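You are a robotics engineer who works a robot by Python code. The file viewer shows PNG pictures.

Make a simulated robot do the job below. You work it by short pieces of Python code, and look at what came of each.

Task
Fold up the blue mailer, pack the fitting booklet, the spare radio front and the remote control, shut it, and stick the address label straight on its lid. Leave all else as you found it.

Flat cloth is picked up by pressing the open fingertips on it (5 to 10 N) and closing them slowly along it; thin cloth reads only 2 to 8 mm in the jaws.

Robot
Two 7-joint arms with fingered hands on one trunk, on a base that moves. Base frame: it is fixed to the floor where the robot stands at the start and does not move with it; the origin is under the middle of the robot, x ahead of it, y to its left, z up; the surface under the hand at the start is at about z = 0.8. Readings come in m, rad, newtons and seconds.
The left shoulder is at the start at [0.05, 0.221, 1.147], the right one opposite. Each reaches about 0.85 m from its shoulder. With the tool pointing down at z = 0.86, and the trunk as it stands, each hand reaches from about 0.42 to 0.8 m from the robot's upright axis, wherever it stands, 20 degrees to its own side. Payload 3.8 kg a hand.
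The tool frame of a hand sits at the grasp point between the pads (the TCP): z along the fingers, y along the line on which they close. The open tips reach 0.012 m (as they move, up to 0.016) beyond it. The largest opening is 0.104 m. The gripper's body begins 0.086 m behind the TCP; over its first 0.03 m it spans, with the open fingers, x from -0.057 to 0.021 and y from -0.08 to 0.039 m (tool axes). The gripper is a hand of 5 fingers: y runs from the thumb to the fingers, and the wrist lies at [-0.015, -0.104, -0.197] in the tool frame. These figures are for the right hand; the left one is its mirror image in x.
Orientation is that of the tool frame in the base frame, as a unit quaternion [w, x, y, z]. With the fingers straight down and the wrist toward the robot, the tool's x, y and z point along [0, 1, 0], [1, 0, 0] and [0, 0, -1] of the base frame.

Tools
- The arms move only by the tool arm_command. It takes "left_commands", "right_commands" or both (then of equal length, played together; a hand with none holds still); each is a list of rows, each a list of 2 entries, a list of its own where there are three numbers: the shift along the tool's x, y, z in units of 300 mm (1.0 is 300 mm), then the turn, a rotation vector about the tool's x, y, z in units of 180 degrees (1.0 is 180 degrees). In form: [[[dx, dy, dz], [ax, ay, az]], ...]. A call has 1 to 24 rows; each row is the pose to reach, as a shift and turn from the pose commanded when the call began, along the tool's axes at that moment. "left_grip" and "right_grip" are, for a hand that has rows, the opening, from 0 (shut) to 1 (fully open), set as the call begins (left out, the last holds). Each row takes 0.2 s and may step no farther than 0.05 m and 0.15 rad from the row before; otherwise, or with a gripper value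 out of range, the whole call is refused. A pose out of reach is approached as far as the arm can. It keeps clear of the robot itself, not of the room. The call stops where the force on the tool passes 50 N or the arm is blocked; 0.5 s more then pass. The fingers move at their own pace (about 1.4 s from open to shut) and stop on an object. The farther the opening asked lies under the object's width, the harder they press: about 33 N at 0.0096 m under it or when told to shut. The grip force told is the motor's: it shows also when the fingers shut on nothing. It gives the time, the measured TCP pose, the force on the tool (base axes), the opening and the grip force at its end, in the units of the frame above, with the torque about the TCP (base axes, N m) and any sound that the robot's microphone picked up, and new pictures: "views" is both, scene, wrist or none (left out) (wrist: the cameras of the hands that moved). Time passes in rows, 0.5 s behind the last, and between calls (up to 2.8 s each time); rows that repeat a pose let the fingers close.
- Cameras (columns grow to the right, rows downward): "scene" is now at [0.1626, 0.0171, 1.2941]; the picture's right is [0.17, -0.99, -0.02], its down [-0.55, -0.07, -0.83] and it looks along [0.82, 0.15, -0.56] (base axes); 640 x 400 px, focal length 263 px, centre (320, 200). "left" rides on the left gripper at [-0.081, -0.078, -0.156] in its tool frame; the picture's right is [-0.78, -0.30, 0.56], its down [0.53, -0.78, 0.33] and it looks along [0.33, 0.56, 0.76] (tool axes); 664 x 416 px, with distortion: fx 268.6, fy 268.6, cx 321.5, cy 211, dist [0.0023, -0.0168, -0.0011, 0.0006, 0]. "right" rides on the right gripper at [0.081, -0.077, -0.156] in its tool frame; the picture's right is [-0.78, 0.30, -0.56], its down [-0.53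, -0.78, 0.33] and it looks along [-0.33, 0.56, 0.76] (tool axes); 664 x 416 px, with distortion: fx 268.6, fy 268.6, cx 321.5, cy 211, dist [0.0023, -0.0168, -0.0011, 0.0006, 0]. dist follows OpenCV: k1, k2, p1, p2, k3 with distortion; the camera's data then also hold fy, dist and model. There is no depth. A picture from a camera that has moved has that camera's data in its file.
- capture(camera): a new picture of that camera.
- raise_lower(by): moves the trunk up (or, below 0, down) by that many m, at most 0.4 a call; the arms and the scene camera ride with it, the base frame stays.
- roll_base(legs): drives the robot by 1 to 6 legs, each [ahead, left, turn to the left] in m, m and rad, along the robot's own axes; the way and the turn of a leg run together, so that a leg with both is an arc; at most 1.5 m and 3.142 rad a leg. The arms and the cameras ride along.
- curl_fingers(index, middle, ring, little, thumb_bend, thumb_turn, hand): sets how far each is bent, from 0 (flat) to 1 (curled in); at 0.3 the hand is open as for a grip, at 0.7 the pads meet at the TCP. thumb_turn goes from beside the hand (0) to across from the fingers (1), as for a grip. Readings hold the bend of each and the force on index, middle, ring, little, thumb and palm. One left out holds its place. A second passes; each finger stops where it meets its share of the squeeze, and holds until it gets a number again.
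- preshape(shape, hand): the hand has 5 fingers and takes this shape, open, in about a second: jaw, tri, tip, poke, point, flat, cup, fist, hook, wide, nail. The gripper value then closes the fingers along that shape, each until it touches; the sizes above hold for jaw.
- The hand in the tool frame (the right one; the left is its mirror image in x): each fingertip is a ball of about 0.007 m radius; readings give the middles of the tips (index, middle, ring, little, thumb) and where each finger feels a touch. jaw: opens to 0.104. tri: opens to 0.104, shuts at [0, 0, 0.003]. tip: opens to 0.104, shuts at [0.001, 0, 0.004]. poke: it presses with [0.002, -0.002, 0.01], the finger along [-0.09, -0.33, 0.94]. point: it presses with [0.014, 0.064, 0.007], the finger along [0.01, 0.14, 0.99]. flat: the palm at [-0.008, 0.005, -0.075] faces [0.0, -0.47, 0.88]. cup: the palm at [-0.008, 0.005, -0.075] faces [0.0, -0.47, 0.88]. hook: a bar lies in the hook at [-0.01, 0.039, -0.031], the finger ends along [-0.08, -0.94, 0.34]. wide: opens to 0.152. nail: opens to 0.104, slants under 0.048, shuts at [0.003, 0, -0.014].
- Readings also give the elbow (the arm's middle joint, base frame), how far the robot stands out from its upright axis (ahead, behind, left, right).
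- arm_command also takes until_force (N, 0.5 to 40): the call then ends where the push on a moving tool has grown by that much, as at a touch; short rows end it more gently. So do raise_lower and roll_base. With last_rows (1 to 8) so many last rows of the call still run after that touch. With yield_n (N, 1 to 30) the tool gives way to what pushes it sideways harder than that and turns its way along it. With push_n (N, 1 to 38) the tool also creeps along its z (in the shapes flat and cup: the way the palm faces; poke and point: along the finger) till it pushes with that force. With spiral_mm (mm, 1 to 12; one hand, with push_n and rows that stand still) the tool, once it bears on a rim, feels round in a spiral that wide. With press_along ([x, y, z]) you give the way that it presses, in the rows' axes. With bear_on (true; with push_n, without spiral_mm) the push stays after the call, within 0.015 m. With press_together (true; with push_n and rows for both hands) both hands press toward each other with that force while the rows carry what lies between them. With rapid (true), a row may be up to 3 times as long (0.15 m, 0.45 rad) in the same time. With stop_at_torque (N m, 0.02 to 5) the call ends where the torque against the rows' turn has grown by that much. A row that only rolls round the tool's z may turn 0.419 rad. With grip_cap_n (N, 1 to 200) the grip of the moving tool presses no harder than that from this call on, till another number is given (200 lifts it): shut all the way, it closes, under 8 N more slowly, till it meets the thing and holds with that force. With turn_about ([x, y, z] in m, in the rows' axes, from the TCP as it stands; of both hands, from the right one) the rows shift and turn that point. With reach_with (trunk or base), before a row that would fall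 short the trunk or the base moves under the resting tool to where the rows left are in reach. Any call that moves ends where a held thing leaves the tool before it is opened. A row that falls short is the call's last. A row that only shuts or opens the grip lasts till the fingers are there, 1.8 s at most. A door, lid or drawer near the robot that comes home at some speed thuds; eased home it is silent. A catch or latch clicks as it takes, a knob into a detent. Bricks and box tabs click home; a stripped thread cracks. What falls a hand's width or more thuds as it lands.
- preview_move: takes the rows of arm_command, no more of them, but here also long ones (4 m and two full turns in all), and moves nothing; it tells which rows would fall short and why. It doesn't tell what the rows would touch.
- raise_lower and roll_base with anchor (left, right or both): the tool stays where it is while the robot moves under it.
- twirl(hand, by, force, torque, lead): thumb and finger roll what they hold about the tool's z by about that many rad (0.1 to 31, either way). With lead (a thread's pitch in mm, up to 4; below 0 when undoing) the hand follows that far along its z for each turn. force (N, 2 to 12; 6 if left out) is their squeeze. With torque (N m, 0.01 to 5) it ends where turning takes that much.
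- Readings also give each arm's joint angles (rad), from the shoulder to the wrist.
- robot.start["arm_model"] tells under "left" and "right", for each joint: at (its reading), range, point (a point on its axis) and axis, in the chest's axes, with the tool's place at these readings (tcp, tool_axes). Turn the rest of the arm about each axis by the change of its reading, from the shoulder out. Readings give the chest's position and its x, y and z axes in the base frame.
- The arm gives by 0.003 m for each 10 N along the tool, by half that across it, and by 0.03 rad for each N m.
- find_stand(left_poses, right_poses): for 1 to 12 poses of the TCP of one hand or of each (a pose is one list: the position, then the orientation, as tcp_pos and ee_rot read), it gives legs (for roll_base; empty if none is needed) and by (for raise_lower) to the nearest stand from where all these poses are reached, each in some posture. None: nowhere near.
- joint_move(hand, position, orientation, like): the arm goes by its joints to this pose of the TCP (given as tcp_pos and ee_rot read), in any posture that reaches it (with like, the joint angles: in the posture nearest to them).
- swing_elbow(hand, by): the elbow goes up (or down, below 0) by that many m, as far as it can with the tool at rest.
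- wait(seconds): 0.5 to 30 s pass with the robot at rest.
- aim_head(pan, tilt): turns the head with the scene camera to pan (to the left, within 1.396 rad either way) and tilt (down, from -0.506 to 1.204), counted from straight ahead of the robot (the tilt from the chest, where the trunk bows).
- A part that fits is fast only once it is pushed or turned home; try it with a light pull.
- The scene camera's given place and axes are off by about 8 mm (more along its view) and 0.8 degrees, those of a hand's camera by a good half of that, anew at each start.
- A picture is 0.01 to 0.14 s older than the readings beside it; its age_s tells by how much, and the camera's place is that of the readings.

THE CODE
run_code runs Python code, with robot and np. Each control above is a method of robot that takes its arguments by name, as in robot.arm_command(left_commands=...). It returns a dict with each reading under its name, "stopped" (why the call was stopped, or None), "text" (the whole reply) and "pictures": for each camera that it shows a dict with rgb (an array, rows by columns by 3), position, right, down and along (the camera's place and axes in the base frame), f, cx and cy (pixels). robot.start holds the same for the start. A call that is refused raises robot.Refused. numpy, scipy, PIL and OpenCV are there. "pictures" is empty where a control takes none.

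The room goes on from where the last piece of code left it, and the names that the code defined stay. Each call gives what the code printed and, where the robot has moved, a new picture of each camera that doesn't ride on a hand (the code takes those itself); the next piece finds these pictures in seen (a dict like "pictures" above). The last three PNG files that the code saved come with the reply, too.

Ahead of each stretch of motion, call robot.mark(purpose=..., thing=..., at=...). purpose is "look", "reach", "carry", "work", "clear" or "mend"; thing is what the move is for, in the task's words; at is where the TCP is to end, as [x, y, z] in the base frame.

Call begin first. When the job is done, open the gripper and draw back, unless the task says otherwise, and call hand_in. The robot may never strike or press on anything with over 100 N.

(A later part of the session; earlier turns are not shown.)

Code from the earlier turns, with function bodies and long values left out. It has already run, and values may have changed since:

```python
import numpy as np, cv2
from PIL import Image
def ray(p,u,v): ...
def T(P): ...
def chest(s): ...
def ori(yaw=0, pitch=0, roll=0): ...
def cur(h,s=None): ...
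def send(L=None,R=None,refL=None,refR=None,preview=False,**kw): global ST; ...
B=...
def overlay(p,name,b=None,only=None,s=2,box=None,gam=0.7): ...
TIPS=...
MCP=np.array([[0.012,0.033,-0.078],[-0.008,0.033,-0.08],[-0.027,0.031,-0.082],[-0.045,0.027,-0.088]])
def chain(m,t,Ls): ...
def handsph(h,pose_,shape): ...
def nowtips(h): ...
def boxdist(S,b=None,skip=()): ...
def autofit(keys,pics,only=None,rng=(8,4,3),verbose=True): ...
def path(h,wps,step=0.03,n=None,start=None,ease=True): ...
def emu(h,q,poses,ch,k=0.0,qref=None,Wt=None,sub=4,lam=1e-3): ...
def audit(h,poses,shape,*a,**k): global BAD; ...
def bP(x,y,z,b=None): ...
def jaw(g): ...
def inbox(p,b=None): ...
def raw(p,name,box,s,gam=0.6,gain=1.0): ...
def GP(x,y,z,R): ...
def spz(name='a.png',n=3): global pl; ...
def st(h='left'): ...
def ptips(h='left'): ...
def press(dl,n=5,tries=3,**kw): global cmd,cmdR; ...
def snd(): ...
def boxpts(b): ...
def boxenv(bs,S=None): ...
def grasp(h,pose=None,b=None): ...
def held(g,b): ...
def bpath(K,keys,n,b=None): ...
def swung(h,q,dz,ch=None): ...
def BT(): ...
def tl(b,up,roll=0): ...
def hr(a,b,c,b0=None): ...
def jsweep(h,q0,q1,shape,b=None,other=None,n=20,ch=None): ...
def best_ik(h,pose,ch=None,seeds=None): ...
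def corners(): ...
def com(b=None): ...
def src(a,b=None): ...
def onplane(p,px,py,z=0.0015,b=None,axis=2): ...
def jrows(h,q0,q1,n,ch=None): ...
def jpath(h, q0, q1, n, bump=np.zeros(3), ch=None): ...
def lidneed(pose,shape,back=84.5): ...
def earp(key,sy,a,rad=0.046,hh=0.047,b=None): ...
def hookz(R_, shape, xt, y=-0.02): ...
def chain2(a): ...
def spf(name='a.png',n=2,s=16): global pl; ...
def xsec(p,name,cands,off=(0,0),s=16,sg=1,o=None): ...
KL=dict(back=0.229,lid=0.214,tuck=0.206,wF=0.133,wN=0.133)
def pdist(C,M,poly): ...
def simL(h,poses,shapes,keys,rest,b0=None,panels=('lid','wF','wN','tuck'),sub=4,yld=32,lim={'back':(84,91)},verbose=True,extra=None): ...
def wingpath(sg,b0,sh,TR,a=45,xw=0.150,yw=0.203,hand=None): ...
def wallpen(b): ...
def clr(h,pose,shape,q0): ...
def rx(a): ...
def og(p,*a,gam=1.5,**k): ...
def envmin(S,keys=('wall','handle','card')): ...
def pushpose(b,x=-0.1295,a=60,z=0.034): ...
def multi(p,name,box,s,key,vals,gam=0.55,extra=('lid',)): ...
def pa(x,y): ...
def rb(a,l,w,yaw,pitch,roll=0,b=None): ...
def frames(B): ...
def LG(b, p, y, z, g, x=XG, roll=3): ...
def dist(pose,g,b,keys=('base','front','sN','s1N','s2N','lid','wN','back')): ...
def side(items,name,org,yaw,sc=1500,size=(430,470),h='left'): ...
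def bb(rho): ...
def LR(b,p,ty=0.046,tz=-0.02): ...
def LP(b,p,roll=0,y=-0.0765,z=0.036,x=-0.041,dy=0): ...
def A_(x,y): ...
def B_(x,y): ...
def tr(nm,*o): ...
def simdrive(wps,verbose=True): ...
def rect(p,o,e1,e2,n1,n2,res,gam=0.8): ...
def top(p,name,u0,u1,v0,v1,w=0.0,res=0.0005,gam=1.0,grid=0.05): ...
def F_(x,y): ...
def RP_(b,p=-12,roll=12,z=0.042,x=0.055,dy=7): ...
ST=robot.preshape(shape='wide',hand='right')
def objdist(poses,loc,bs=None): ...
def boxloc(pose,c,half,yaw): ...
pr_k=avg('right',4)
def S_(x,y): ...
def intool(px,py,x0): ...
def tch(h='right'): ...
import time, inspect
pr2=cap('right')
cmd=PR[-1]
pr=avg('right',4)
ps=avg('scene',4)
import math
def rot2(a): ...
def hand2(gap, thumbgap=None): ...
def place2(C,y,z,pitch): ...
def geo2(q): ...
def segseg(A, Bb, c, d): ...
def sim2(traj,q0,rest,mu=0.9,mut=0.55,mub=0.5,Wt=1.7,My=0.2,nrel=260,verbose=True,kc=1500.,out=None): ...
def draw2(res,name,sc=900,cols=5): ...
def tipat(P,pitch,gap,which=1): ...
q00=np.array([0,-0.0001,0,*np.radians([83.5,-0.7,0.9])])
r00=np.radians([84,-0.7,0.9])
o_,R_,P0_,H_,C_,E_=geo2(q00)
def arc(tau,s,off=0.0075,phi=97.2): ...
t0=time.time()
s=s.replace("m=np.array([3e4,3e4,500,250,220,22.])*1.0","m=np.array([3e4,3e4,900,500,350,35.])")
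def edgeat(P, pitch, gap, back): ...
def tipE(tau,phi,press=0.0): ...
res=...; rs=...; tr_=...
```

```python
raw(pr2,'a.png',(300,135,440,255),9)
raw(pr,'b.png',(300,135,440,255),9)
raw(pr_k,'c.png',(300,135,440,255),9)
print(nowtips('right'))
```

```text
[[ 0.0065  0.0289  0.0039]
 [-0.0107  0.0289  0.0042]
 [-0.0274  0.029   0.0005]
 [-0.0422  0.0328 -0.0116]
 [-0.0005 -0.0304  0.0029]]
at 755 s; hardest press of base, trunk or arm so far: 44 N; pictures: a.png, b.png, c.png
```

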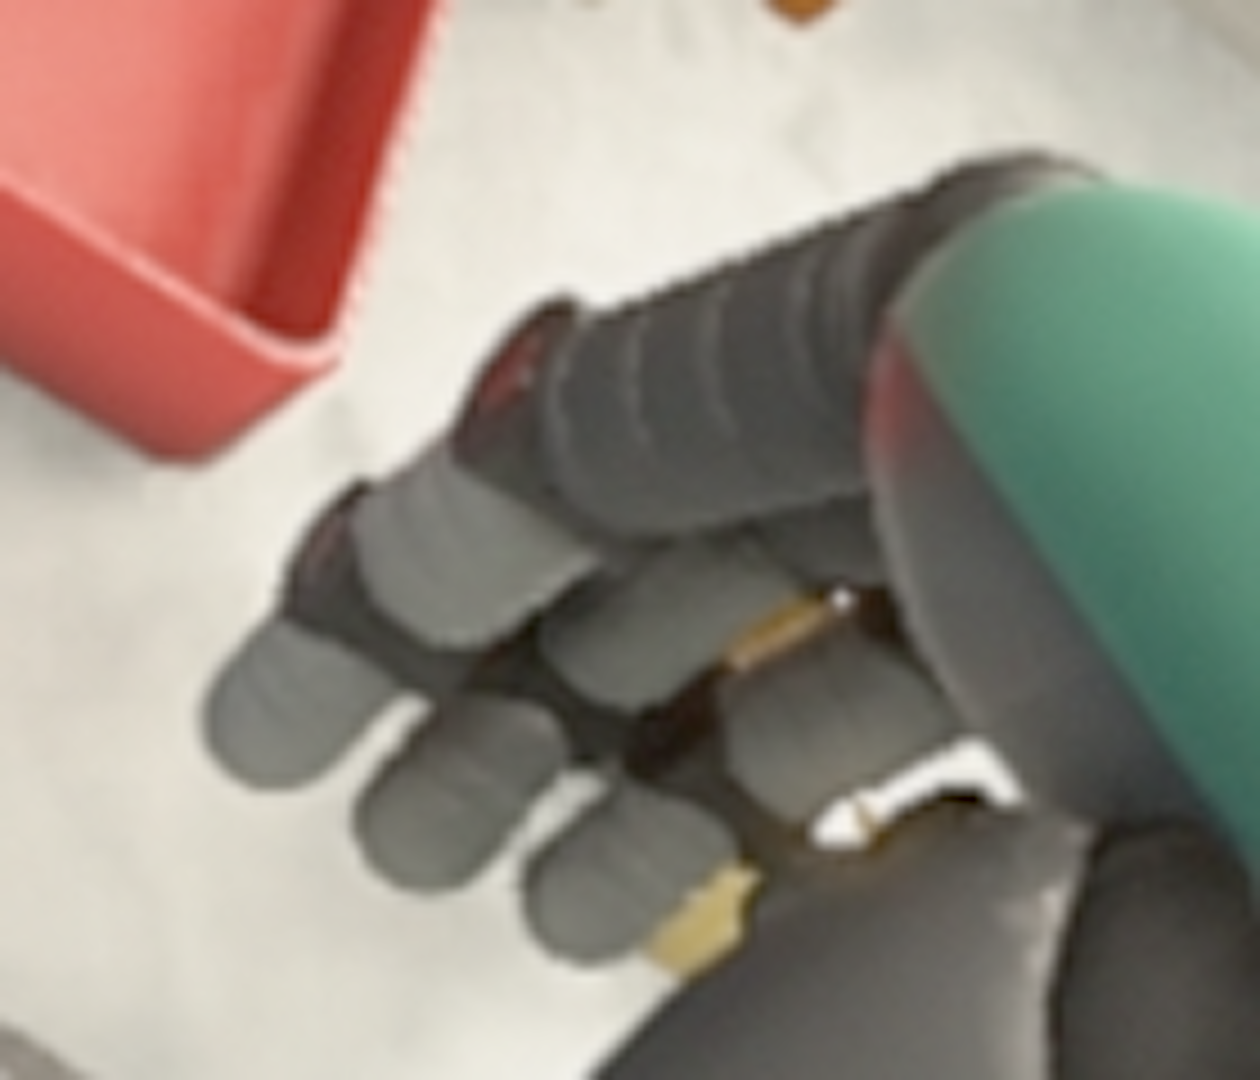

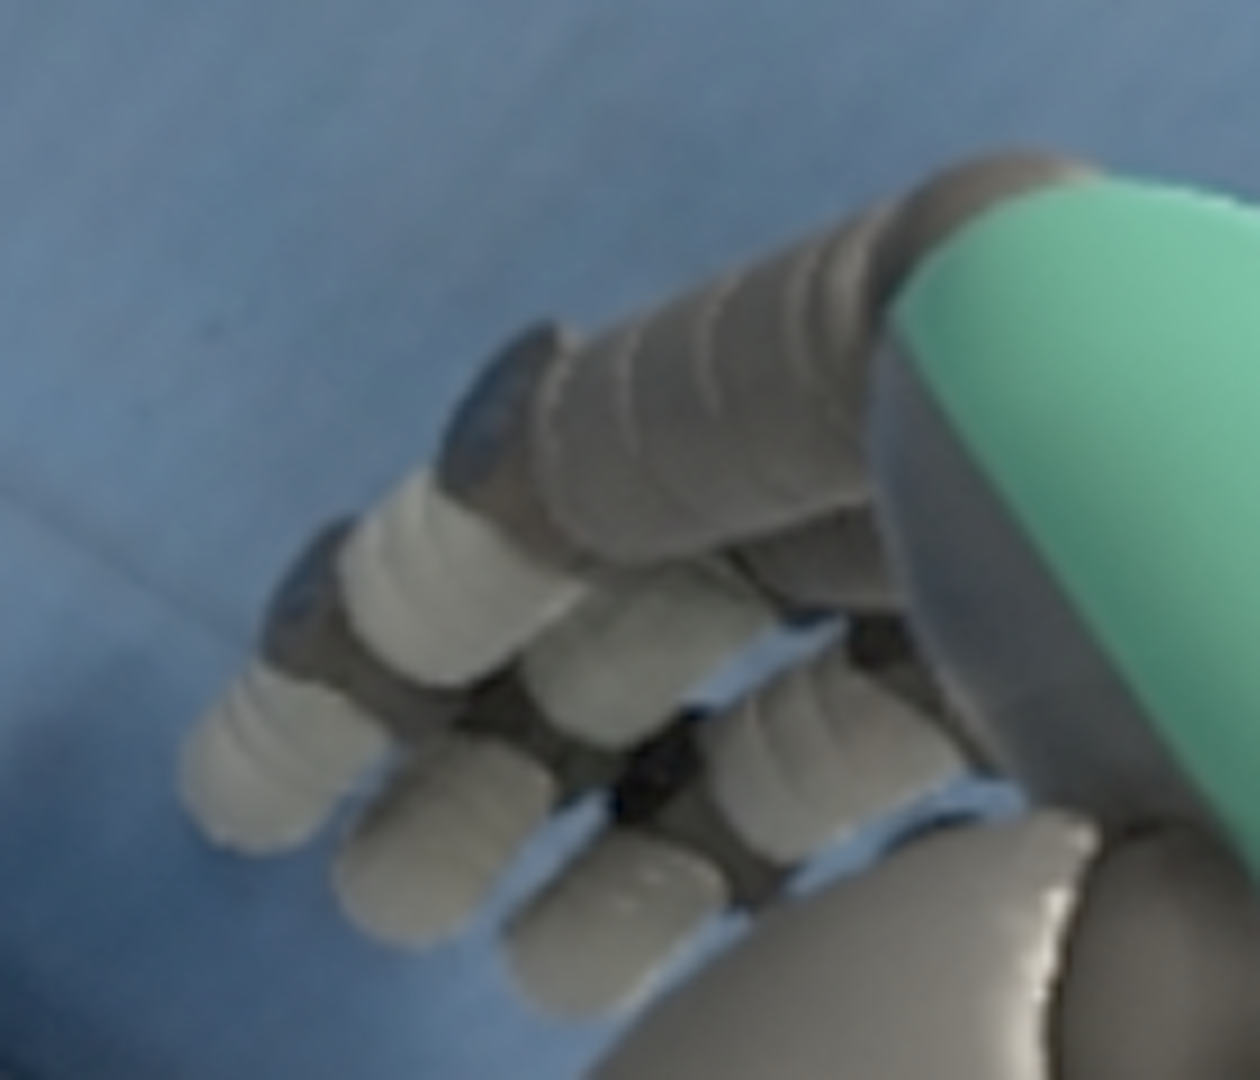

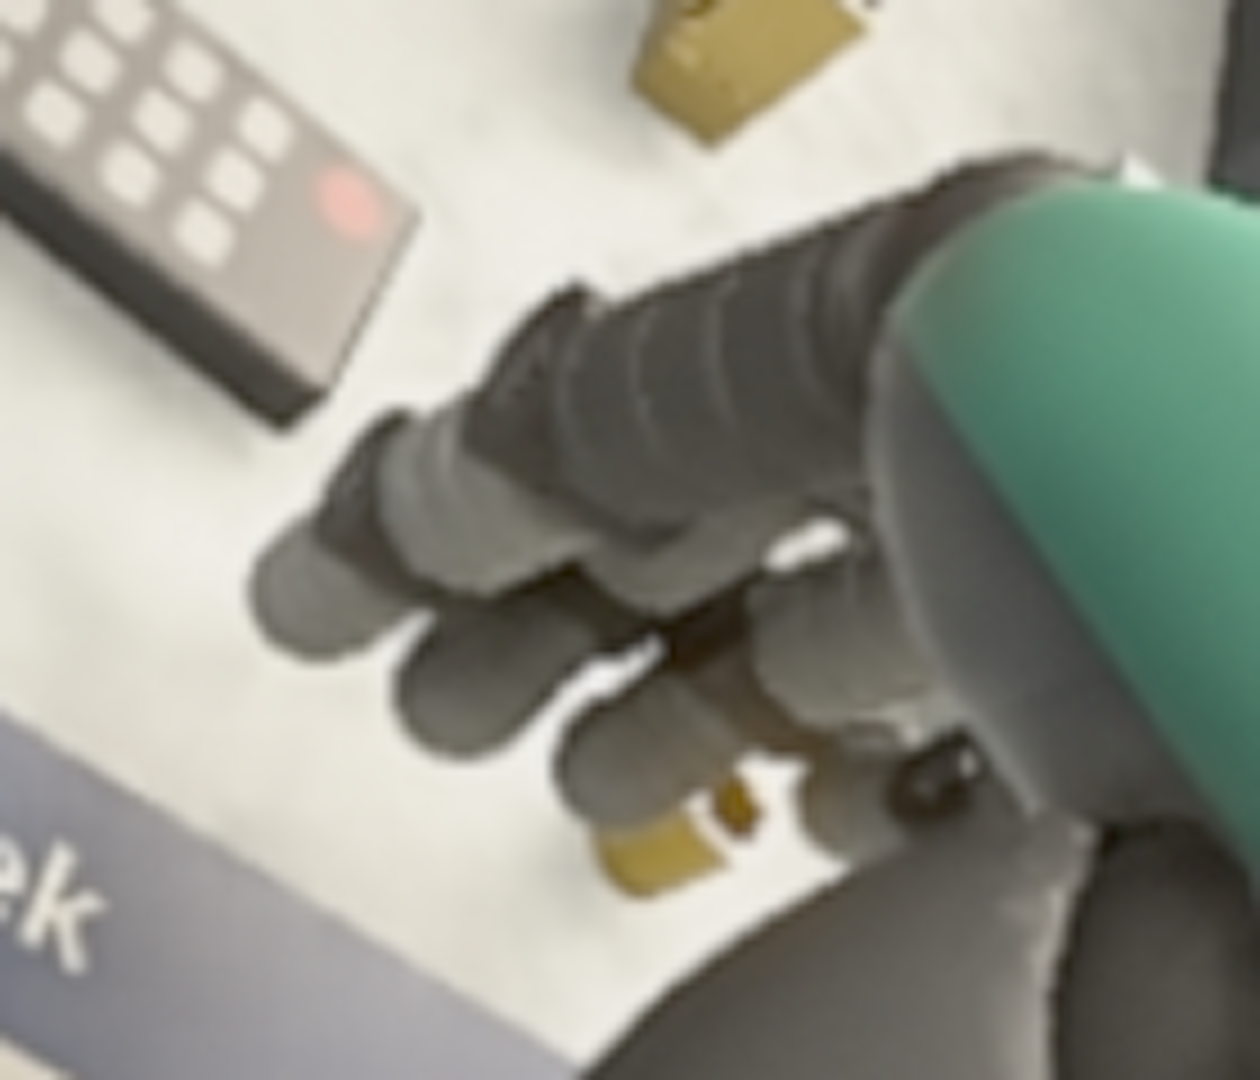

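```python
pT,RT=cur('right')
def toolpt(px,py,x):
    u_,v_=300+(px+0.5)/9-0.5,135+(py+0.5)/9-0.5
    d=RT.T@(BT().T@ray(pr,u_,v_));o=RT.T@(T(pr['position'])-pT);return o+d*(x-o[0])/d[0]
for nm,pts in (('56',[(275,715),(325,545),(512,372),(1010,215)]),('44',[(255,780),(305,590),(495,400),(1000,215)]),('k',[(322,590),(360,480),(525,360),(1010,215)])):
    P=[toolpt(*q_,x) for q_,x in zip(pts,(0.0065,0.0145,0.0165,0.019))];print(nm,np.round(P,4).tolist(),[(round(math.degrees(math.atan2((a-b_)[1],(a-b_)[2]))),round(np.linalg.norm((a-b_)[1:]),3)) for a,b_ in zip(P,P[1:])])
```

```text
56 [[0.0065, 0.0345, 0.0017], [0.0145, 0.0407, -0.013], [0.0165, 0.0442, -0.0373], [0.019, 0.0234, -0.0876]] [(-23, np.float64(0.016)), (-8, np.float64(0.025)), (22, np.float64(0.054))]
44 [[0.0065, 0.0274, 0.0012], [0.0145, 0.0363, -0.0122], [0.0165, 0.042, -0.0361], [0.019, 0.0239, -0.0868]] [(-33, np.float64(0.016)), (-13, np.float64(0.025)), (20, np.float64(0.054))]
k [[0.0065, 0.0483, 0.0011], [0.0145, 0.0468, -0.0151], [0.0165, 0.0446, -0.0386], [0.019, 0.0234, -0.0876]] [(6, np.float64(0.016)), (5, np.float64(0.024)), (23, np.float64(0.053))]
at 755 s; hardest press of base, trunk or arm so far: 44 N; pictures: none, as the robot has not moved
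```

```python
def hand2(gap,thumbgap=None):
    m=np.array([0.024,-0.088]);Ls=np.array([0.055,0.025,0.018])
    G=[0.0,0.02,0.044,0.056,0.085,0.104,0.152];A=np.array([[13,-26,-52],[17,-20,-44],[20,-12,-31],[22,-7,-21],[23,6,5],[22,20,19],[40,40,40]])
    an=np.radians([np.interp(gap,G,A[:,i]) for i in range(3)]);e=m+np.cumsum(np.stack([Ls*np.sin(an),Ls*np.cos(an)],1),0)
    t=np.array([gap/2+0.007+max(0,gap-0.104)*0.08,np.interp(gap,[0,0.104,0.128,0.152],[0.004,0.004,-0.003,-0.013])]);e=e+(t-e[-1])*np.array([[0.4],[0.8],[1]])
    C=[(m,e[0],0.009,'fp'),(e[0],e[1],0.008,'fm'),(e[1],e[2],0.007,'fd')]
    g=gap if thumbgap is None else thumbgap
    b=np.array([-0.035,-0.095]);t=np.array([-g/2-0.008,np.interp(g,[0,0.104,0.152],[0.003,0.002,-0.012])]);d=np.linalg.norm(t-b);n=np.array([-(t-b)[1],(t-b)[0]])/d
    bu=np.sqrt(max(0.108**2-d*d,0))*0.25;k=b+(t-b)*0.42+n*bu*0.8;ip=b+(t-b)*0.78+n*bu*0.7
    C+=[(b,k,0.016,'th'),(k,ip,0.010,'tm'),(ip,t,0.0075,'td'),(np.array([0.015,-0.092]),np.array([-0.015,-0.107]),0.017,'palm')]
    return C
K=[(0,97,-0.003),(0,96,0.001),(1,88,0.002),(3,80,0.003),(8,78,0.006),(18,79,0.006),(30,81,0.005),(45,83,0.004),(60,85,0.003),(75,86,0.003),(90,87,0.003),(105,88,0.003)]
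for mu in (0.9,0.55):
    tr_=[edgeat(tipE(t,p,pr_),38,0.152,0.007) for t,p,pr_ in K]
    res,rs=sim2(tr_,q00,r00,mu=mu);print(np.degrees(rs))
    if mu==0.9: draw2(res,'a.png',cols=6)
WIDE=np.array([[0.009,0.085,-0.014],[-0.011,0.087,-0.013],[-0.030,0.085,-0.018],[-0.048,0.072,-0.032],[0,-0.084,-0.012]])
Rb=frames(B)['base'][:3,:3];bx,by,bz=Rb.T
def lift3(t,x,dyaw=0,roll=0,ref=None):
    # planar pose -> 3-D pose that keeps the reference point (tool y,z; middle finger by default) in place
    y,z,pi,g=t;rf=hand2(g)[2][1] if ref is None else ref;a=math.radians(pi);P=np.array([y,z])+rf[0]*np.array([math.cos(a),math.sin(a)])+rf[1]*np.array([math.sin(a),-math.cos(a)])
    R=ori(B['yaw']+90+dyaw,pi,roll);return (bP(x,P[0],P[1]-0.0015)-R@np.array([-0.011 if ref is None else 0,rf[0],rf[1]]),R)
for x,dy in ((0.04,10),(0.04,18),(0.05,14),(0.03,22)):
    P1=[lift3(t,x,dy) for t in tr_];P0=path('right',[P1[0]],start=cmd)
    q=emu('right',ST['right_joint angles'],P0,chest(ST))[-1]
    print(x,dy,end=' ');audit('right',P1,WIDE,bs=dict(B,lid=2),q0=q,skip=('lid','tuck'))
```

```text
0 hand 57 224 p38 g152 | Y -0.0 rho -0.0 back 83 phi 97 tau 1 tip 108 278 []
1 hand 53 220 p38 g152 | Y -0.0 rho -0.0 back 84 phi 97 tau 1 tip 107 278 ['fd-tuck65 1.1/0.0']
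2 hand 22 220 p38 g152 | Y -0.0 rho -0.1 back 88 phi 90 tau 1 tip 77 280 ['fd-tuck65 2.8/0.3']
3 hand -9 216 p38 g152 | Y 0.0 rho -0.2 back 90 phi 82 tau 1 tip 44 278 ['fd-tuck65 4.9/1.4']
4 hand -21 210 p38 g152 | Y 0.1 rho -0.4 back 90 phi 78 tau 1 tip 30 275 ['fd-tuck65 7.9/2.9']
5 hand -28 206 p38 g152 | Y 0.2 rho -0.4 back 88 phi 80 tau 15 tip 22 271 ['fd-tuck65 7.7/3.3']
6 hand -33 201 p38 g152 | Y 0.2 rho -0.4 back 87 phi 81 tau 25 tip 18 266 ['fd-tuck65 7.3/3.4']
7 hand -38 193 p38 g152 | Y 0.3 rho -0.3 back 84 phi 82 tau 41 tip 13 256 ['fd-tuck65 6.0/3.0']
8 hand -41 182 p38 g152 | Y 0.3 rho -0.3 back 83 phi 84 tau 57 tip 11 243 ['fd-tuck65 4.6/2.5']
9 hand -43 167 p38 g152 | Y 0.3 rho -0.3 back 82 phi 85 tau 73 tip 8 228 ['fd-tuck65 3.7/2.5']
10 hand -42 151 p38 g152 | Y 0.3 rho -0.3 back 82 phi 86 tau 89 tip 10 210 ['fd-tuck58 4.1/1.5']
11 hand -36 136 p38 g152 | Y 0.3 rho -0.3 back 82 phi 87 tau 106 tip 16 193 ['fd-tuck56 4.3/0.3']
[84.         -0.7        74.15271162]
0 hand 57 224 p38 g152 | Y -0.0 rho -0.0 back 83 phi 97 tau 1 tip 108 278 []
1 hand 53 220 p38 g152 | Y -0.0 rho -0.0 back 84 phi 97 tau 1 tip 107 278 ['fd-tuck65 1.1/0.0']
2 hand 22 220 p38 g152 | Y -0.0 rho -0.1 back 88 phi 90 tau 1 tip 77 280 ['fd-tuck65 2.8/0.3']
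3 hand -9 216 p38 g152 | Y 0.0 rho -0.2 back 90 phi 82 tau 1 tip 44 278 ['fd-tuck65 4.9/1.4']
4 hand -21 210 p38 g152 | Y 0.1 rho -0.4 back 90 phi 78 tau 1 tip 30 275 ['fd-tuck65 7.9/2.9']
5 hand -28 206 p38 g152 | Y 0.2 rho -0.4 back 88 phi 80 tau 15 tip 22 271 ['fd-tuck65 7.7/3.3']
6 hand -33 201 p38 g152 | Y 0.2 rho -0.4 back 87 phi 81 tau 25 tip 18 266 ['fd-tuck65 7.3/3.4']
7 hand -38 193 p38 g152 | Y 0.3 rho -0.3 back 84 phi 82 tau 41 tip 13 256 ['fd-tuck65 6.0/3.0']
8 hand -41 182 p38 g152 | Y 0.2 rho -0.3 back 83 phi 84 tau 56 tip 10 244 ['fd-tuck65 4.5/2.5']
9 hand -43 167 p38 g152 | Y 0.2 rho -0.2 back 83 phi 83 tau 69 tip 1 229 ['fm-tuck65 0.2/0.0', 'fd-tuck65 3.6/1.9']
10 hand -42 151 p38 g152 | Y 0.3 rho -0.3 back 83 phi 81 tau 82 tip -4 212 ['fd-tuck44 5.4/1.6']
11 hand -36 136 p38 g152 | Y 0.3 rho -0.3 back 82 phi 82 tau 103 tip 3 189 ['fd-tuck42 5.7/-0.4']
[84.         -0.7        71.39125531]
0.04 10 right err 0.000 {'card': (-0.004, 'cam', 3)} min|j6| 0.71 limit j4 0.79 q [ 0.8   0.54 -1.02  1.62 -0.27 -0.8   1.22]
0.04 18 right err 0.000 {'card': (0.026, 'cam', 3)} min|j6| 0.54 limit j4 0.79 q [ 0.76  0.59 -0.94  1.62 -0.13 -0.6   1.06]
0.05 14 right err 0.000 {'card': (0.019, 'cam', 3)} min|j6| 0.62 limit j4 0.78 q [ 0.77  0.59 -0.97  1.64 -0.2  -0.69  1.15]
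0.03 22 right err 0.000 {'card': (0.033, 'cam', 3)} min|j6| 0.47 limit j4 0.81 q [ 0.76  0.59 -0.93  1.6  -0.04 -0.52  0.96]
at 755 s; hardest press of base, trunk or arm so far: 44 N; pictures: a.png
```

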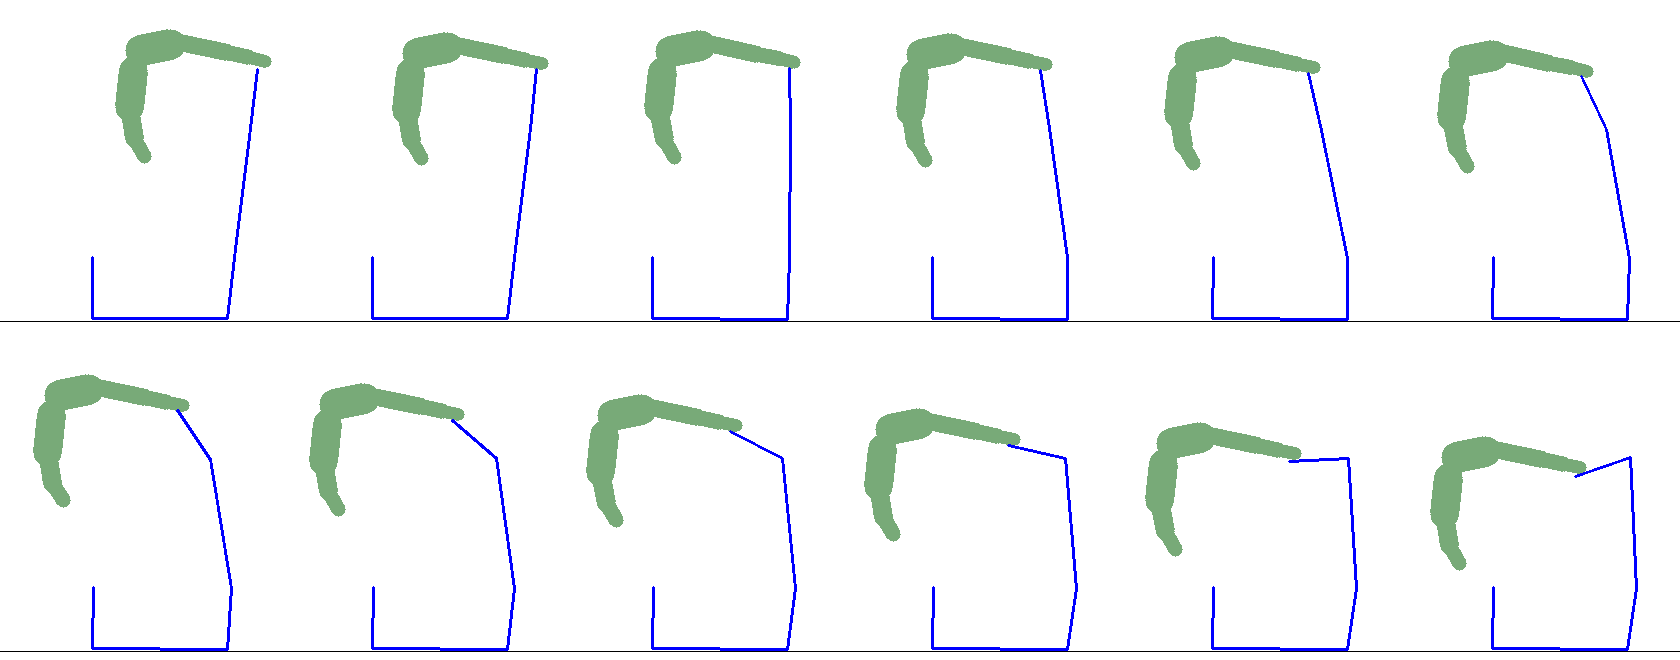

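```python
H90=np.array([0.075,0.07])
def lidpt(phi,sf,off=0.0085,Hh=H90):
    a=math.radians(180-phi);return Hh+(0.145-sf)*np.array([math.cos(a),math.sin(a)])+off*np.array([math.sin(a),-math.cos(a)])
def tuckpt(phi,tau,st_,off=0.009,Hh=H90):
    a=math.radians(180-phi+tau);return lidpt(phi,0,0,Hh)+st_*np.array([math.cos(a),math.sin(a)])+off*np.array([math.sin(a),-math.cos(a)])
def fing(P,pitch,gap):
    rf=hand2(gap)[2][1];a=math.radians(pitch);return tuple(np.array(P)-rf[0]*np.array([math.cos(a),math.sin(a)])-rf[1]*np.array([math.sin(a),-math.cos(a)]))+(pitch,gap)
def strad(phi,tau,sf,st_,pen=0.0):
    F=lidpt(phi,sf);Th=tuckpt(phi,tau,st_);d=F-Th;return fing(F,math.degrees(math.atan2(d[1],d[0])),np.linalg.norm(d)-0.015-pen)
q01=np.array([0,-0.0001,0,*np.radians([84,2,64])]);r01=np.radians([84,2,57])
pull=[fing(lidpt(p,s_,o,np.array([y,0.07])),pi,0.104) for p,s_,o,y,pi in ((94,0.022,0.014,0.082,-2),(88,0.024,0.0085,0.08,-2),(78,0.028,0.0085,0.076,-2),(66,0.032,0.0085,0.075,-3),(54,0.034,0.0085,0.075,-4),(42,0.035,0.0085,0.075,-5))]
for mu in (0.9,0.6):
    a=strad(42,64,0.035,0.045);sq=[fing(lidpt(42,0.035),a[2],0.085),a]+[strad(p,t,0.035,0.045,0.002) for p,t in ((41,78),(40,92),(38,105),(31,106),(24,106),(19,105))]
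    res,rs=sim2(pull+sq,q01,r01,mu=mu,My=0.2);print(np.degrees(rs))
    if mu==0.9: draw2(res,'a.png',cols=7)
```

```text
0 hand 46 198 p-2 g104 | Y 0.1 rho -0.0 back 87 phi 88 tau 63 tip 16 243 []
1 hand 25 197 p-2 g104 | Y 0.1 rho 0.0 back 89 phi 86 tau 63 tip 8 241 ['fm-lid0 0.3/-0.1']
2 hand 1 192 p-2 g104 | Y 0.1 rho 0.0 back 91 phi 78 tau 63 tip -20 228 ['fm-lid0 0.7/0.5']
3 hand -22 184 p-3 g104 | Y 0.0 rho 0.1 back 91 phi 67 tau 63 tip -47 209 ['fd-lid31 1.3/1.0']
4 hand -42 173 p-4 g104 | Y 0.0 rho 0.1 back 91 phi 56 tau 63 tip -73 182 ['fd-lid33 1.9/1.4']
5 hand -59 159 p-5 g104 | Y 0.0 rho 0.1 back 91 phi 44 tau 63 tip -93 149 ['fd-lid34 2.0/1.0']
6 hand -50 159 p-6 g85 | Y 0.0 rho 0.1 back 91 phi 44 tau 63 tip -93 149 ['fd-lid34 2.0/1.0']
7 hand -39 158 p-6 g62 | Y 0.1 rho 0.1 back 91 phi 43 tau 64 tip -93 147 ['fd-lid34 1.7/-0.7', 'td-tuck45 1.7/1.1']
8 hand -38 151 p3 g56 | Y 0.3 rho -0.1 back 91 phi 41 tau 74 tip -89 131 ['td-tuck43 3.4/0.4']
9 hand -37 144 p12 g52 | Y 7.4 rho -0.1 back 91 phi 38 tau 78 tip -90 117 ['td-tuck42 3.5/0.3']
10 hand -36 137 p21 g46 | Y 17.6 rho -0.1 back 91 phi 33 tau 78 tip -94 103 ['td-tuck42 3.2/0.1']
11 hand -43 123 p29 g46 | Y 18.1 rho -0.0 back 91 phi 26 tau 78 tip -97 84 ['td-tuck41 2.8/-0.1']
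12 hand -48 108 p36 g46 | Y 18.1 rho -0.0 back 91 phi 20 tau 77 tip -97 64 ['td-tuck40 2.3/-0.4']
13 hand -52 97 p40 g46 | Y 18.1 rho 0.0 back 91 phi 15 tau 76 tip -97 51 ['td-tuck39 1.9/-0.5']
[84.         42.03441422 57.        ]
0 hand 46 198 p-2 g104 | Y -0.1 rho -0.0 back 87 phi 88 tau 63 tip 15 243 []
1 hand 25 197 p-2 g104 | Y -0.1 rho 0.0 back 88 phi 86 tau 63 tip 8 240 ['fm-lid0 0.3/-0.1']
2 hand 1 192 p-2 g104 | Y -0.1 rho 0.1 back 91 phi 78 tau 63 tip -20 228 ['fm-lid0 0.7/0.3']
3 hand -22 184 p-3 g104 | Y -0.2 rho 0.1 back 91 phi 67 tau 63 tip -47 209 ['fd-lid31 1.3/0.7']
4 hand -42 173 p-4 g104 | Y -0.2 rho 0.1 back 91 phi 56 tau 63 tip -72 182 ['fd-lid34 1.9/0.9']
5 hand -59 159 p-5 g104 | Y -0.2 rho 0.1 back 91 phi 44 tau 63 tip -93 149 ['fd-lid35 2.0/0.5']
6 hand -50 159 p-6 g85 | Y -0.2 rho 0.1 back 91 phi 44 tau 63 tip -93 149 ['fd-lid35 2.0/0.5']
7 hand -39 158 p-6 g62 | Y -0.1 rho 0.1 back 91 phi 43 tau 64 tip -93 147 ['fd-lid34 1.4/-0.8', 'td-tuck45 1.8/1.0']
8 hand -38 151 p3 g56 | Y 0.1 rho -0.1 back 91 phi 42 tau 74 tip -89 131 ['td-tuck43 3.4/0.4']
9 hand -37 144 p12 g52 | Y 7.3 rho -0.1 back 91 phi 38 tau 78 tip -90 117 ['td-tuck42 3.5/0.3']
10 hand -36 137 p21 g46 | Y 17.6 rho -0.1 back 91 phi 33 tau 78 tip -94 103 ['td-tuck42 3.2/0.1']
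11 hand -43 123 p29 g46 | Y 18.0 rho -0.0 back 91 phi 26 tau 78 tip -97 84 ['td-tuck41 2.8/-0.1']
12 hand -48 108 p36 g46 | Y 18.0 rho -0.0 back 91 phi 20 tau 77 tip -97 64 ['td-tuck40 2.3/-0.4']
13 hand -52 97 p40 g46 | Y 18.0 rho 0.0 back 91 phi 15 tau 76 tip -97 50 ['td-tuck39 1.9/-0.5']
[84.        42.0859261 57.       ]
at 755 s; hardest press of base, trunk or arm so far: 44 N; pictures: a.png
```

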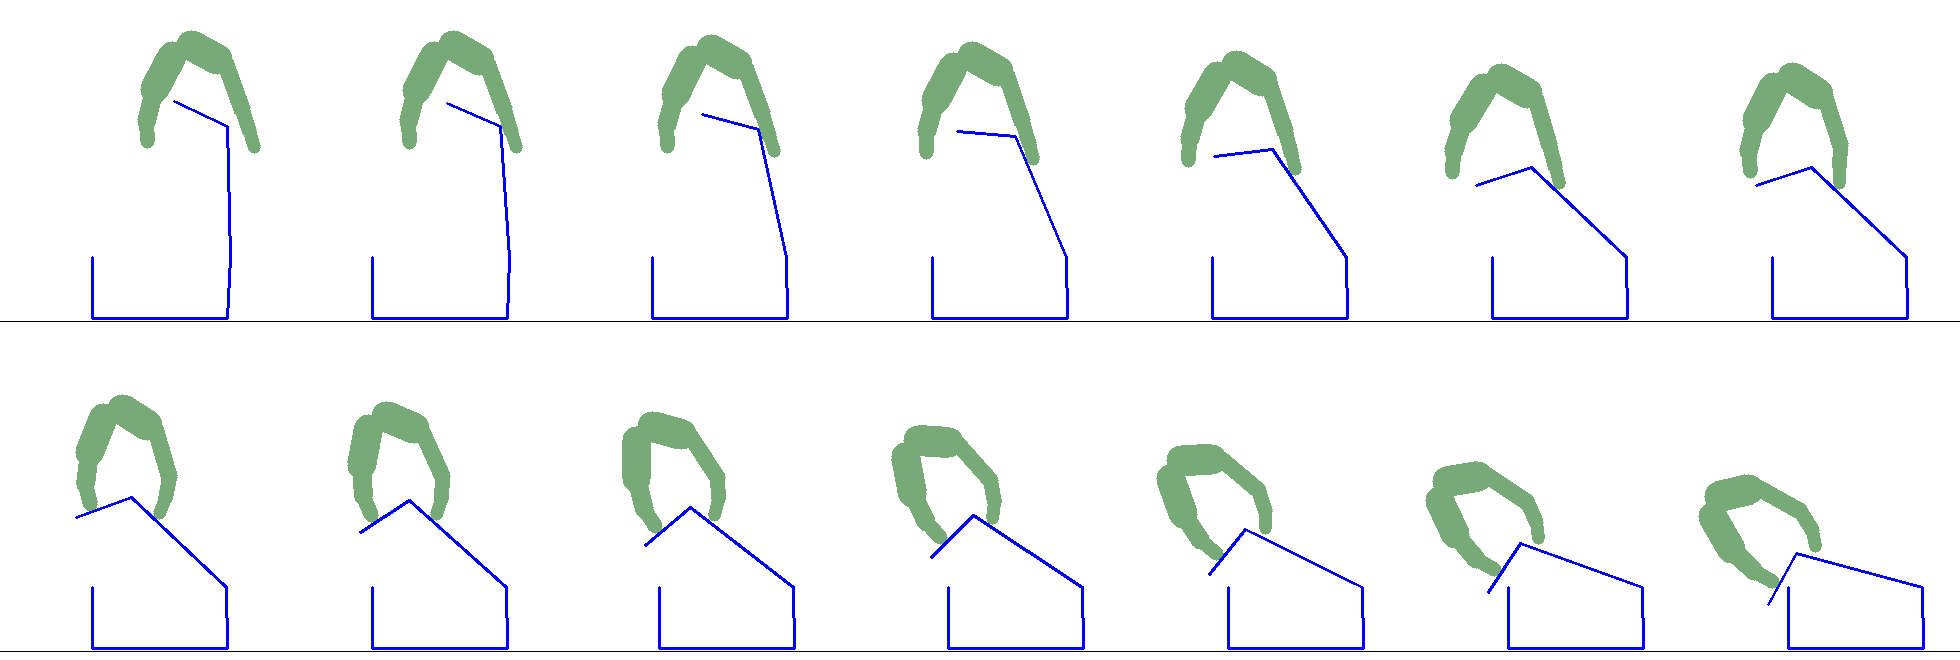

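```python
def run2(KS,**kw):
    a=strad(*KS[0]);ph=KS[0][0]
    pull=[fing(lidpt(p,s_),-4,0.104) for p,s_ in ((86,0.024),(72,0.032),(ph,KS[0][2]))]
    tr=pull+[fing(lidpt(ph,KS[0][2]),a[2],a[3]+0.015)]+[strad(*k) for k in KS]
    return sim2(tr,q01,r01,**kw)
KS=[(55,64,0.042,0.052,0),(54,78,0.040,0.047,0.003),(53,92,0.038,0.043,0.004),(51,106,0.036,0.040,0.005),(42,106,0.036,0.040,0.005),(33,106,0.036,0.040,0.005),(25,106,0.036,0.040,0.005),(18,105,0.036,0.040,0.005)]
for mu in (0.9,0.6):
    res,rs=run2(KS,mu=mu)
    if mu==0.9: draw2(res,'a.png',cols=6)
```

```text
0 hand 16 199 p-4 g104 | Y 6.0 rho -0.1 back 86 phi 90 tau 68 tip 19 239 ['fp-tuck27 1.4/0.8']
1 hand -10 188 p-4 g104 | Y 6.1 rho -0.2 back 87 phi 80 tau 70 tip -12 223 ['fp-tuck25 4.6/1.7']
2 hand -36 167 p-4 g104 | Y 6.5 rho -0.4 back 85 phi 68 tau 80 tip -39 189 ['fp-tuck22 7.8/1.3']
3 hand -24 181 p-20 g89 | Y 6.7 rho -3.1 back 82 phi 73 tau 86 tip -28 186 ['fp-tuck21 10.3/0.8']
4 hand -17 178 p-20 g74 | Y 7.2 rho -7.9 back 82 phi 73 tau 90 tip -35 174 ['fp-tuck21 10.5/-0.1']
5 hand -16 172 p-12 g61 | Y 7.2 rho -7.6 back 82 phi 72 tau 90 tip -35 173 ['fp-tuck21 9.4/-0.1']
6 hand -14 167 p-4 g50 | Y 6.9 rho -6.4 back 82 phi 72 tau 90 tip -35 174 ['fp-tuck21 7.8/0.1']
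7 hand -14 162 p5 g40 | Y 6.5 rho -2.9 back 82 phi 70 tau 88 tip -31 180 ['fp-tuck21 7.1/0.4']
8 hand -27 147 p14 g40 | Y 6.5 rho -0.3 back 82 phi 63 tau 88 tip -41 170 ['fp-tuck20 7.1/-0.4']
9 hand -38 130 p23 g40 | Y 6.5 rho -0.3 back 82 phi 54 tau 85 tip -57 152 ['fp-tuck19 6.2/-0.2']
10 hand -45 113 p31 g40 | Y 6.6 rho -0.2 back 82 phi 46 tau 82 tip -69 135 ['fp-tuck18 5.5/-0.1']
11 hand -50 99 p37 g40 | Y 6.9 rho -0.2 back 82 phi 39 tau 80 tip -78 118 ['fp-tuck17 4.9/-0.0']
0 hand 16 199 p-4 g104 | Y 5.6 rho -0.1 back 85 phi 90 tau 68 tip 19 239 ['fp-tuck27 1.3/0.7']
1 hand -10 188 p-4 g104 | Y 5.6 rho -0.2 back 86 phi 80 tau 70 tip -11 224 ['fp-tuck25 4.6/1.8']
2 hand -36 167 p-4 g104 | Y 6.0 rho -0.4 back 85 phi 68 tau 80 tip -38 189 ['fp-tuck21 7.9/1.2']
3 hand -24 181 p-20 g89 | Y 6.2 rho -3.2 back 82 phi 73 tau 87 tip -28 186 ['fp-tuck21 10.3/0.8']
4 hand -17 178 p-20 g74 | Y 6.8 rho -8.1 back 82 phi 73 tau 90 tip -35 173 ['fp-tuck21 10.5/-0.1']
5 hand -16 172 p-12 g61 | Y 6.8 rho -7.9 back 82 phi 73 tau 90 tip -36 172 ['fp-tuck21 9.4/-0.1']
6 hand -14 167 p-4 g50 | Y 6.5 rho -6.6 back 82 phi 72 tau 90 tip -35 174 ['fp-tuck21 7.8/0.1']
7 hand -14 162 p5 g40 | Y 6.1 rho -3.1 back 82 phi 70 tau 88 tip -32 180 ['fp-tuck21 7.1/0.4']
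8 hand -27 147 p14 g40 | Y 6.1 rho -0.3 back 82 phi 63 tau 88 tip -41 170 ['fp-tuck20 7.2/-0.4']
9 hand -38 130 p23 g40 | Y 6.1 rho -0.3 back 82 phi 54 tau 85 tip -57 152 ['fp-tuck19 6.4/-0.2']
10 hand -45 113 p31 g40 | Y 6.1 rho -0.2 back 82 phi 46 tau 82 tip -69 135 ['fp-tuck18 5.7/-0.1']
11 hand -50 99 p37 g40 | Y 6.9 rho -0.2 back 82 phi 39 tau 80 tip -78 118 ['fp-tuck17 4.9/-0.0']
at 755 s; hardest press of base, trunk or arm so far: 44 N; pictures: a.png
```

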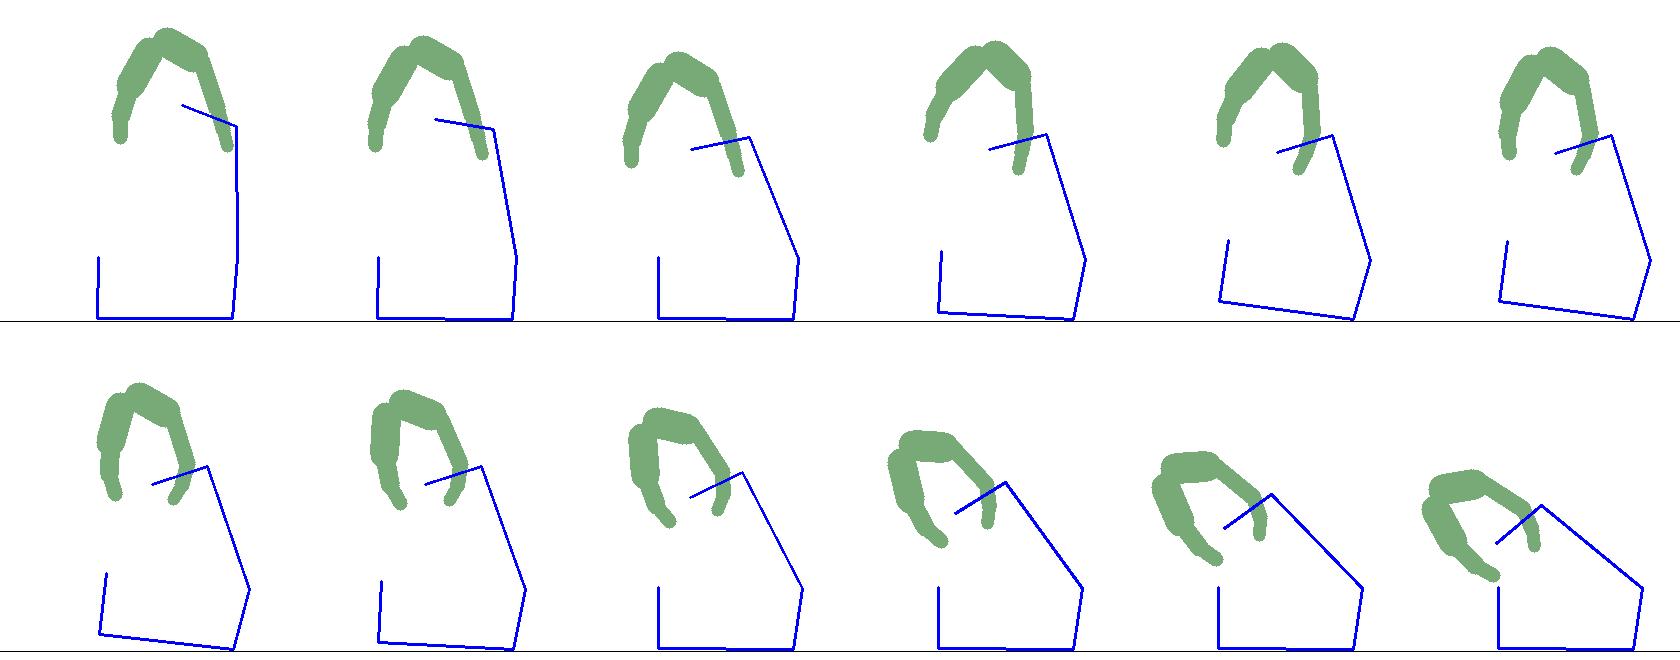

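```python
def run2(KS,rt=57,dy=0,dz=0,**kw):
    a=strad(*KS[0]);ph=KS[0][0]
    q_=np.array([0,-0.0001,0,*np.radians([90.5,89.5-ph-0.5,rt+7])]);r_=np.radians([84,max(2,90-ph-36),rt])
    tr=[fing(lidpt(ph,KS[0][2]),a[2],a[3]+0.015)]+[strad(*k) for k in KS]
    return sim2([(t[0]+dy,t[1]+dz,t[2],t[3]) for t in tr],q_,r_,**kw)
for mu in (0.9,0.6):
    res,rs=run2(KS,mu=mu)
    if mu==0.9: draw2(res,'a.png',cols=5)
```

```text
0 hand -24 181 p-20 g89 | Y -0.1 rho 0.1 back 91 phi 56 tau 63 tip -71 183 ['fd-lid42 1.3/0.3']
1 hand -17 178 p-20 g74 | Y -0.1 rho 0.1 back 91 phi 56 tau 64 tip -71 182 ['fd-lid41 1.4/-1.2', 'td-tuck52 1.5/1.2']
2 hand -16 172 p-12 g61 | Y -0.1 rho 0.1 back 91 phi 56 tau 80 tip -67 163 ['fd-lid39 4.0/-3.5', 'td-tuck45 3.9/3.4']
3 hand -14 167 p-4 g50 | Y -0.3 rho 0.3 back 91 phi 55 tau 98 tip -57 146 ['fd-lid39 7.5/-5.0', 'td-tuck41 5.7/5.0']
4 hand -14 162 p5 g40 | Y -0.7 rho 1.1 back 92 phi 54 tau 116 tip -42 131 ['fd-lid39 7.9/-3.8', 'td-tuck39 6.1/3.5']
5 hand -27 147 p14 g40 | Y -0.6 rho 1.3 back 91 phi 43 tau 117 tip -50 110 ['fd-lid40 5.4/-4.7', 'td-tuck38 5.9/1.4']
6 hand -38 130 p23 g40 | Y -0.6 rho 0.1 back 91 phi 35 tau 114 tip -58 89 ['fd-lid38 3.9/-3.3', 'td-tuck37 3.7/0.9']
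7 hand -45 113 p31 g40 | Y -0.5 rho 0.1 back 91 phi 26 tau 112 tip -61 70 ['fd-lid36 2.7/-2.3', 'td-tuck36 3.5/0.1']
8 hand -50 99 p37 g40 | Y -0.3 rho 0.0 back 91 phi 19 tau 109 tip -63 52 ['fd-lid35 1.6/-1.4', 'td-tuck36 3.1/-0.6']
0 hand -24 181 p-20 g89 | Y -0.1 rho 0.1 back 91 phi 56 tau 63 tip -71 183 ['fd-lid42 1.3/0.3']
1 hand -17 178 p-20 g74 | Y -0.1 rho 0.1 back 91 phi 56 tau 64 tip -71 182 ['fd-lid41 1.1/-0.6', 'td-tuck52 1.3/0.8']
2 hand -16 172 p-12 g61 | Y 0.0 rho -0.0 back 91 phi 55 tau 77 tip -69 165 ['fd-lid37 2.2/-1.3', 'td-tuck45 3.6/2.1']
3 hand -14 167 p-4 g50 | Y 0.0 rho -0.0 back 91 phi 54 tau 91 tip -63 149 ['fd-lid35 4.5/-2.6', 'td-tuck40 5.8/3.4']
4 hand -14 162 p5 g40 | Y -0.1 rho 0.1 back 91 phi 53 tau 109 tip -50 132 ['fd-lid35 6.6/-3.5', 'td-tuck37 6.3/3.1']
5 hand -27 147 p14 g40 | Y -0.0 rho 0.0 back 91 phi 43 tau 109 tip -58 111 ['fd-lid35 3.9/-2.2', 'td-tuck36 4.6/1.2']
6 hand -38 130 p23 g40 | Y 0.1 rho -0.0 back 91 phi 34 tau 108 tip -65 89 ['fd-lid34 1.9/-1.1', 'td-tuck36 4.0/-0.2']
7 hand -45 113 p31 g40 | Y 2.3 rho -0.0 back 91 phi 25 tau 104 tip -70 68 ['fd-lid32 1.1/-0.6', 'td-tuck35 3.4/-0.7']
8 hand -50 99 p37 g40 | Y 4.2 rho -0.0 back 91 phi 18 tau 101 tip -72 50 ['fd-lid30 0.3/-0.0', 'td-tuck35 2.3/-1.3', 'wall 0.3/0.1']
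at 755 s; hardest press of base, trunk or arm so far: 44 N; pictures: a.png
```

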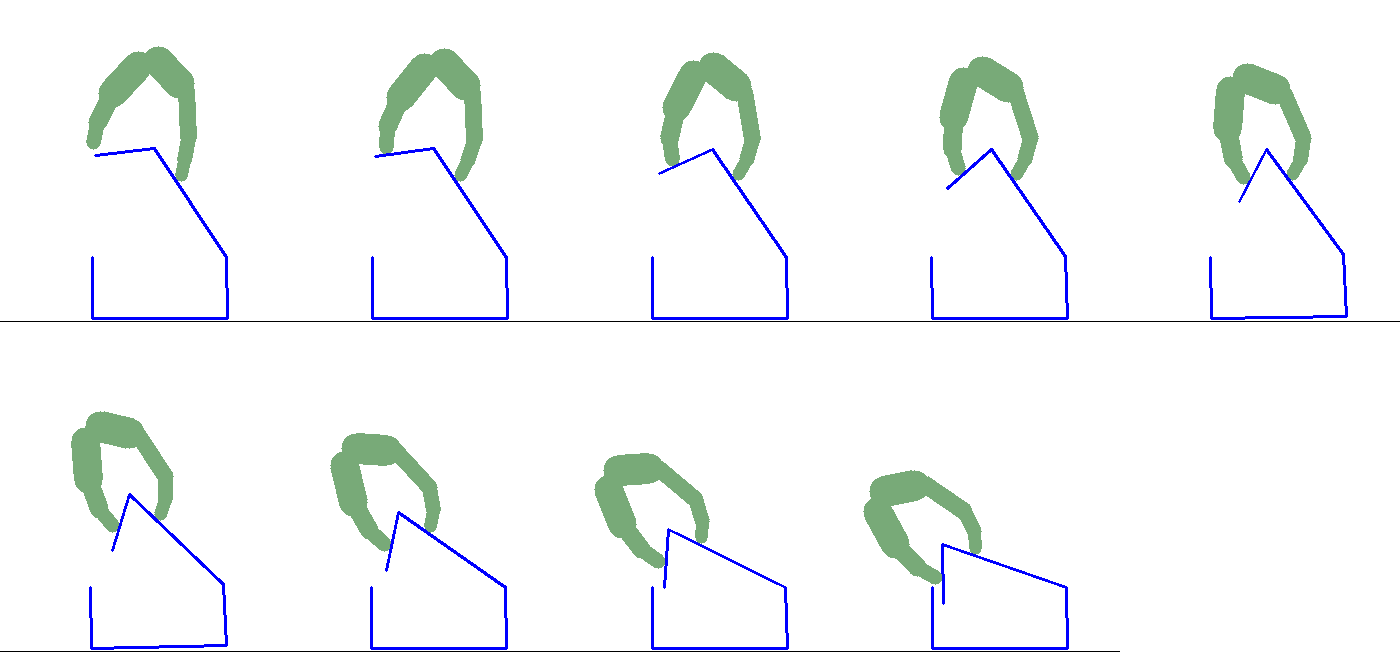

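```python
XT,DY=0.04,17
Pst=lift3(edgeat(tipE(0.9,97.2,-0.007),38,0.152,0.007),XT,DY)
def pl(x,y,z,pi,dy,roll=0): return (bP(x,y,z),ori(B['yaw']+90+dy,pi,roll))
print(inbox(Pst[0]),inbox(cmd[0]))
wps=[pl(0.025,-0.004,0.125,19,2),pl(0.034,-0.018,0.175,26,8),pl(0.043,-0.014,0.222,33,14),pl(0.046,0.012,0.239,37,17),Pst]
PU=path('right',wps,step=0.03,start=cmd);print(len(PU))
def shp(g): 
    return jaw(g/0.108) if g<=0.104 else np.array(TIPS['jaw'])+(WIDE-np.array(TIPS['jaw']))*(g-0.104)/0.048
for i,p in enumerate(PU):
    g=min(0.152,0.044+0.022*(i+1));print(i,inbox(p[0]).round(3),{k:v for k,v in boxdist(handsph('right',p,shp(g)),B,()).items() if v[0]<0.025})
S,q=audit('right',PU,WIDE);send(R=PU,refR=cmd,preview=True)
```

```text
[0.04714787 0.0556772  0.22656766] [0.02229399 0.01615544 0.0839    ]
9
0 [0.023 0.008 0.098] {}
1 [ 0.025 -0.003  0.123] {}
2 [ 0.029 -0.012  0.148] {}
3 [ 0.034 -0.018  0.175] {}
4 [ 0.039 -0.018  0.203] {}
5 [ 0.044 -0.011  0.226] {}
6 [0.046 0.014 0.239] {}
7 [0.047 0.039 0.235] {'tuck': (0.015, 'f1tip')}
8 [0.047 0.056 0.227] {'tuck': (0.005, 'f0tip')}
right err 0.000 {'front': (0.007, 'thumbtip', 0), 'lid': (-0.005, 'f1tip', 0), 'tuck': (0.005, 'f0tip', 8), 'card': (-0.012, 'cam', 3)} min|j6| 0.57 limit j2 0.65 q [ 1.11  0.47 -1.    1.3   0.23 -0.57  0.83]
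every row is in reach
right fingertips at the last pose, as now bent (base frame): [[0.862, -0.023, 1.043], [0.879, -0.021, 1.043], [0.895, -0.021, 1.046], [0.911, -0.023, 1.057], [0.875, -0.069, 1.007]]
at 755 s; hardest press of base, trunk or arm so far: 44 N; pictures: scene
```

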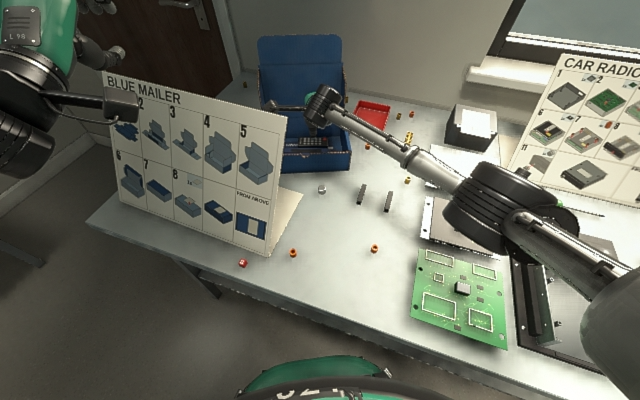

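```python
wps=[pl(0.028,0.002,0.12,15,8),pl(0.036,-0.004,0.17,18,16),pl(0.044,-0.002,0.218,26,18),pl(0.047,0.018,0.242,34,17),Pst]
PU=path('right',wps,step=0.028,start=cmd);print(len(PU))
for i,p in enumerate(PU):
    g=min(0.152,0.044+0.022*(i+1));print(i,inbox(p[0]).round(3),{k:v for k,v in boxdist(handsph('right',p,shp(g)),B,()).items() if v[0]<0.025})
S,q=audit('right',PU,WIDE);print(BAD)
```

```text
10
0 [0.024 0.011 0.093] {'lid': (0.024, 'f0')}
1 [0.026 0.004 0.111] {}
2 [ 0.03  -0.     0.132] {'lid': (0.02, 'f2tip')}
3 [ 0.034 -0.003  0.158] {'lid': (0.019, 'f2tip')}
4 [ 0.038 -0.004  0.185] {'lid': (0.024, 'f1tip'), 'tuck': (0.02, 'f2tip')}
5 [ 0.043 -0.003  0.211] {}
6 [0.045 0.003 0.23 ] {}
7 [0.047 0.018 0.242] {}
8 [0.048 0.039 0.237] {'tuck': (0.015, 'f1tip')}
9 [0.047 0.056 0.227] {'tuck': (0.005, 'f0tip')}
right err 0.000 {'front': (0.004, 'thumbtip', 0), 'lid': (-0.008, 'f0tip', 0), 'tuck': (0.005, 'f0tip', 9), 'card': (0.017, 'cam', 3)} min|j6| 0.58 limit j2 0.64 q [ 1.07  0.44 -0.92  1.3   0.23 -0.58  0.75]
[]
at 755 s; hardest press of base, trunk or arm so far: 44 N; pictures: none, as the robot has not moved
```

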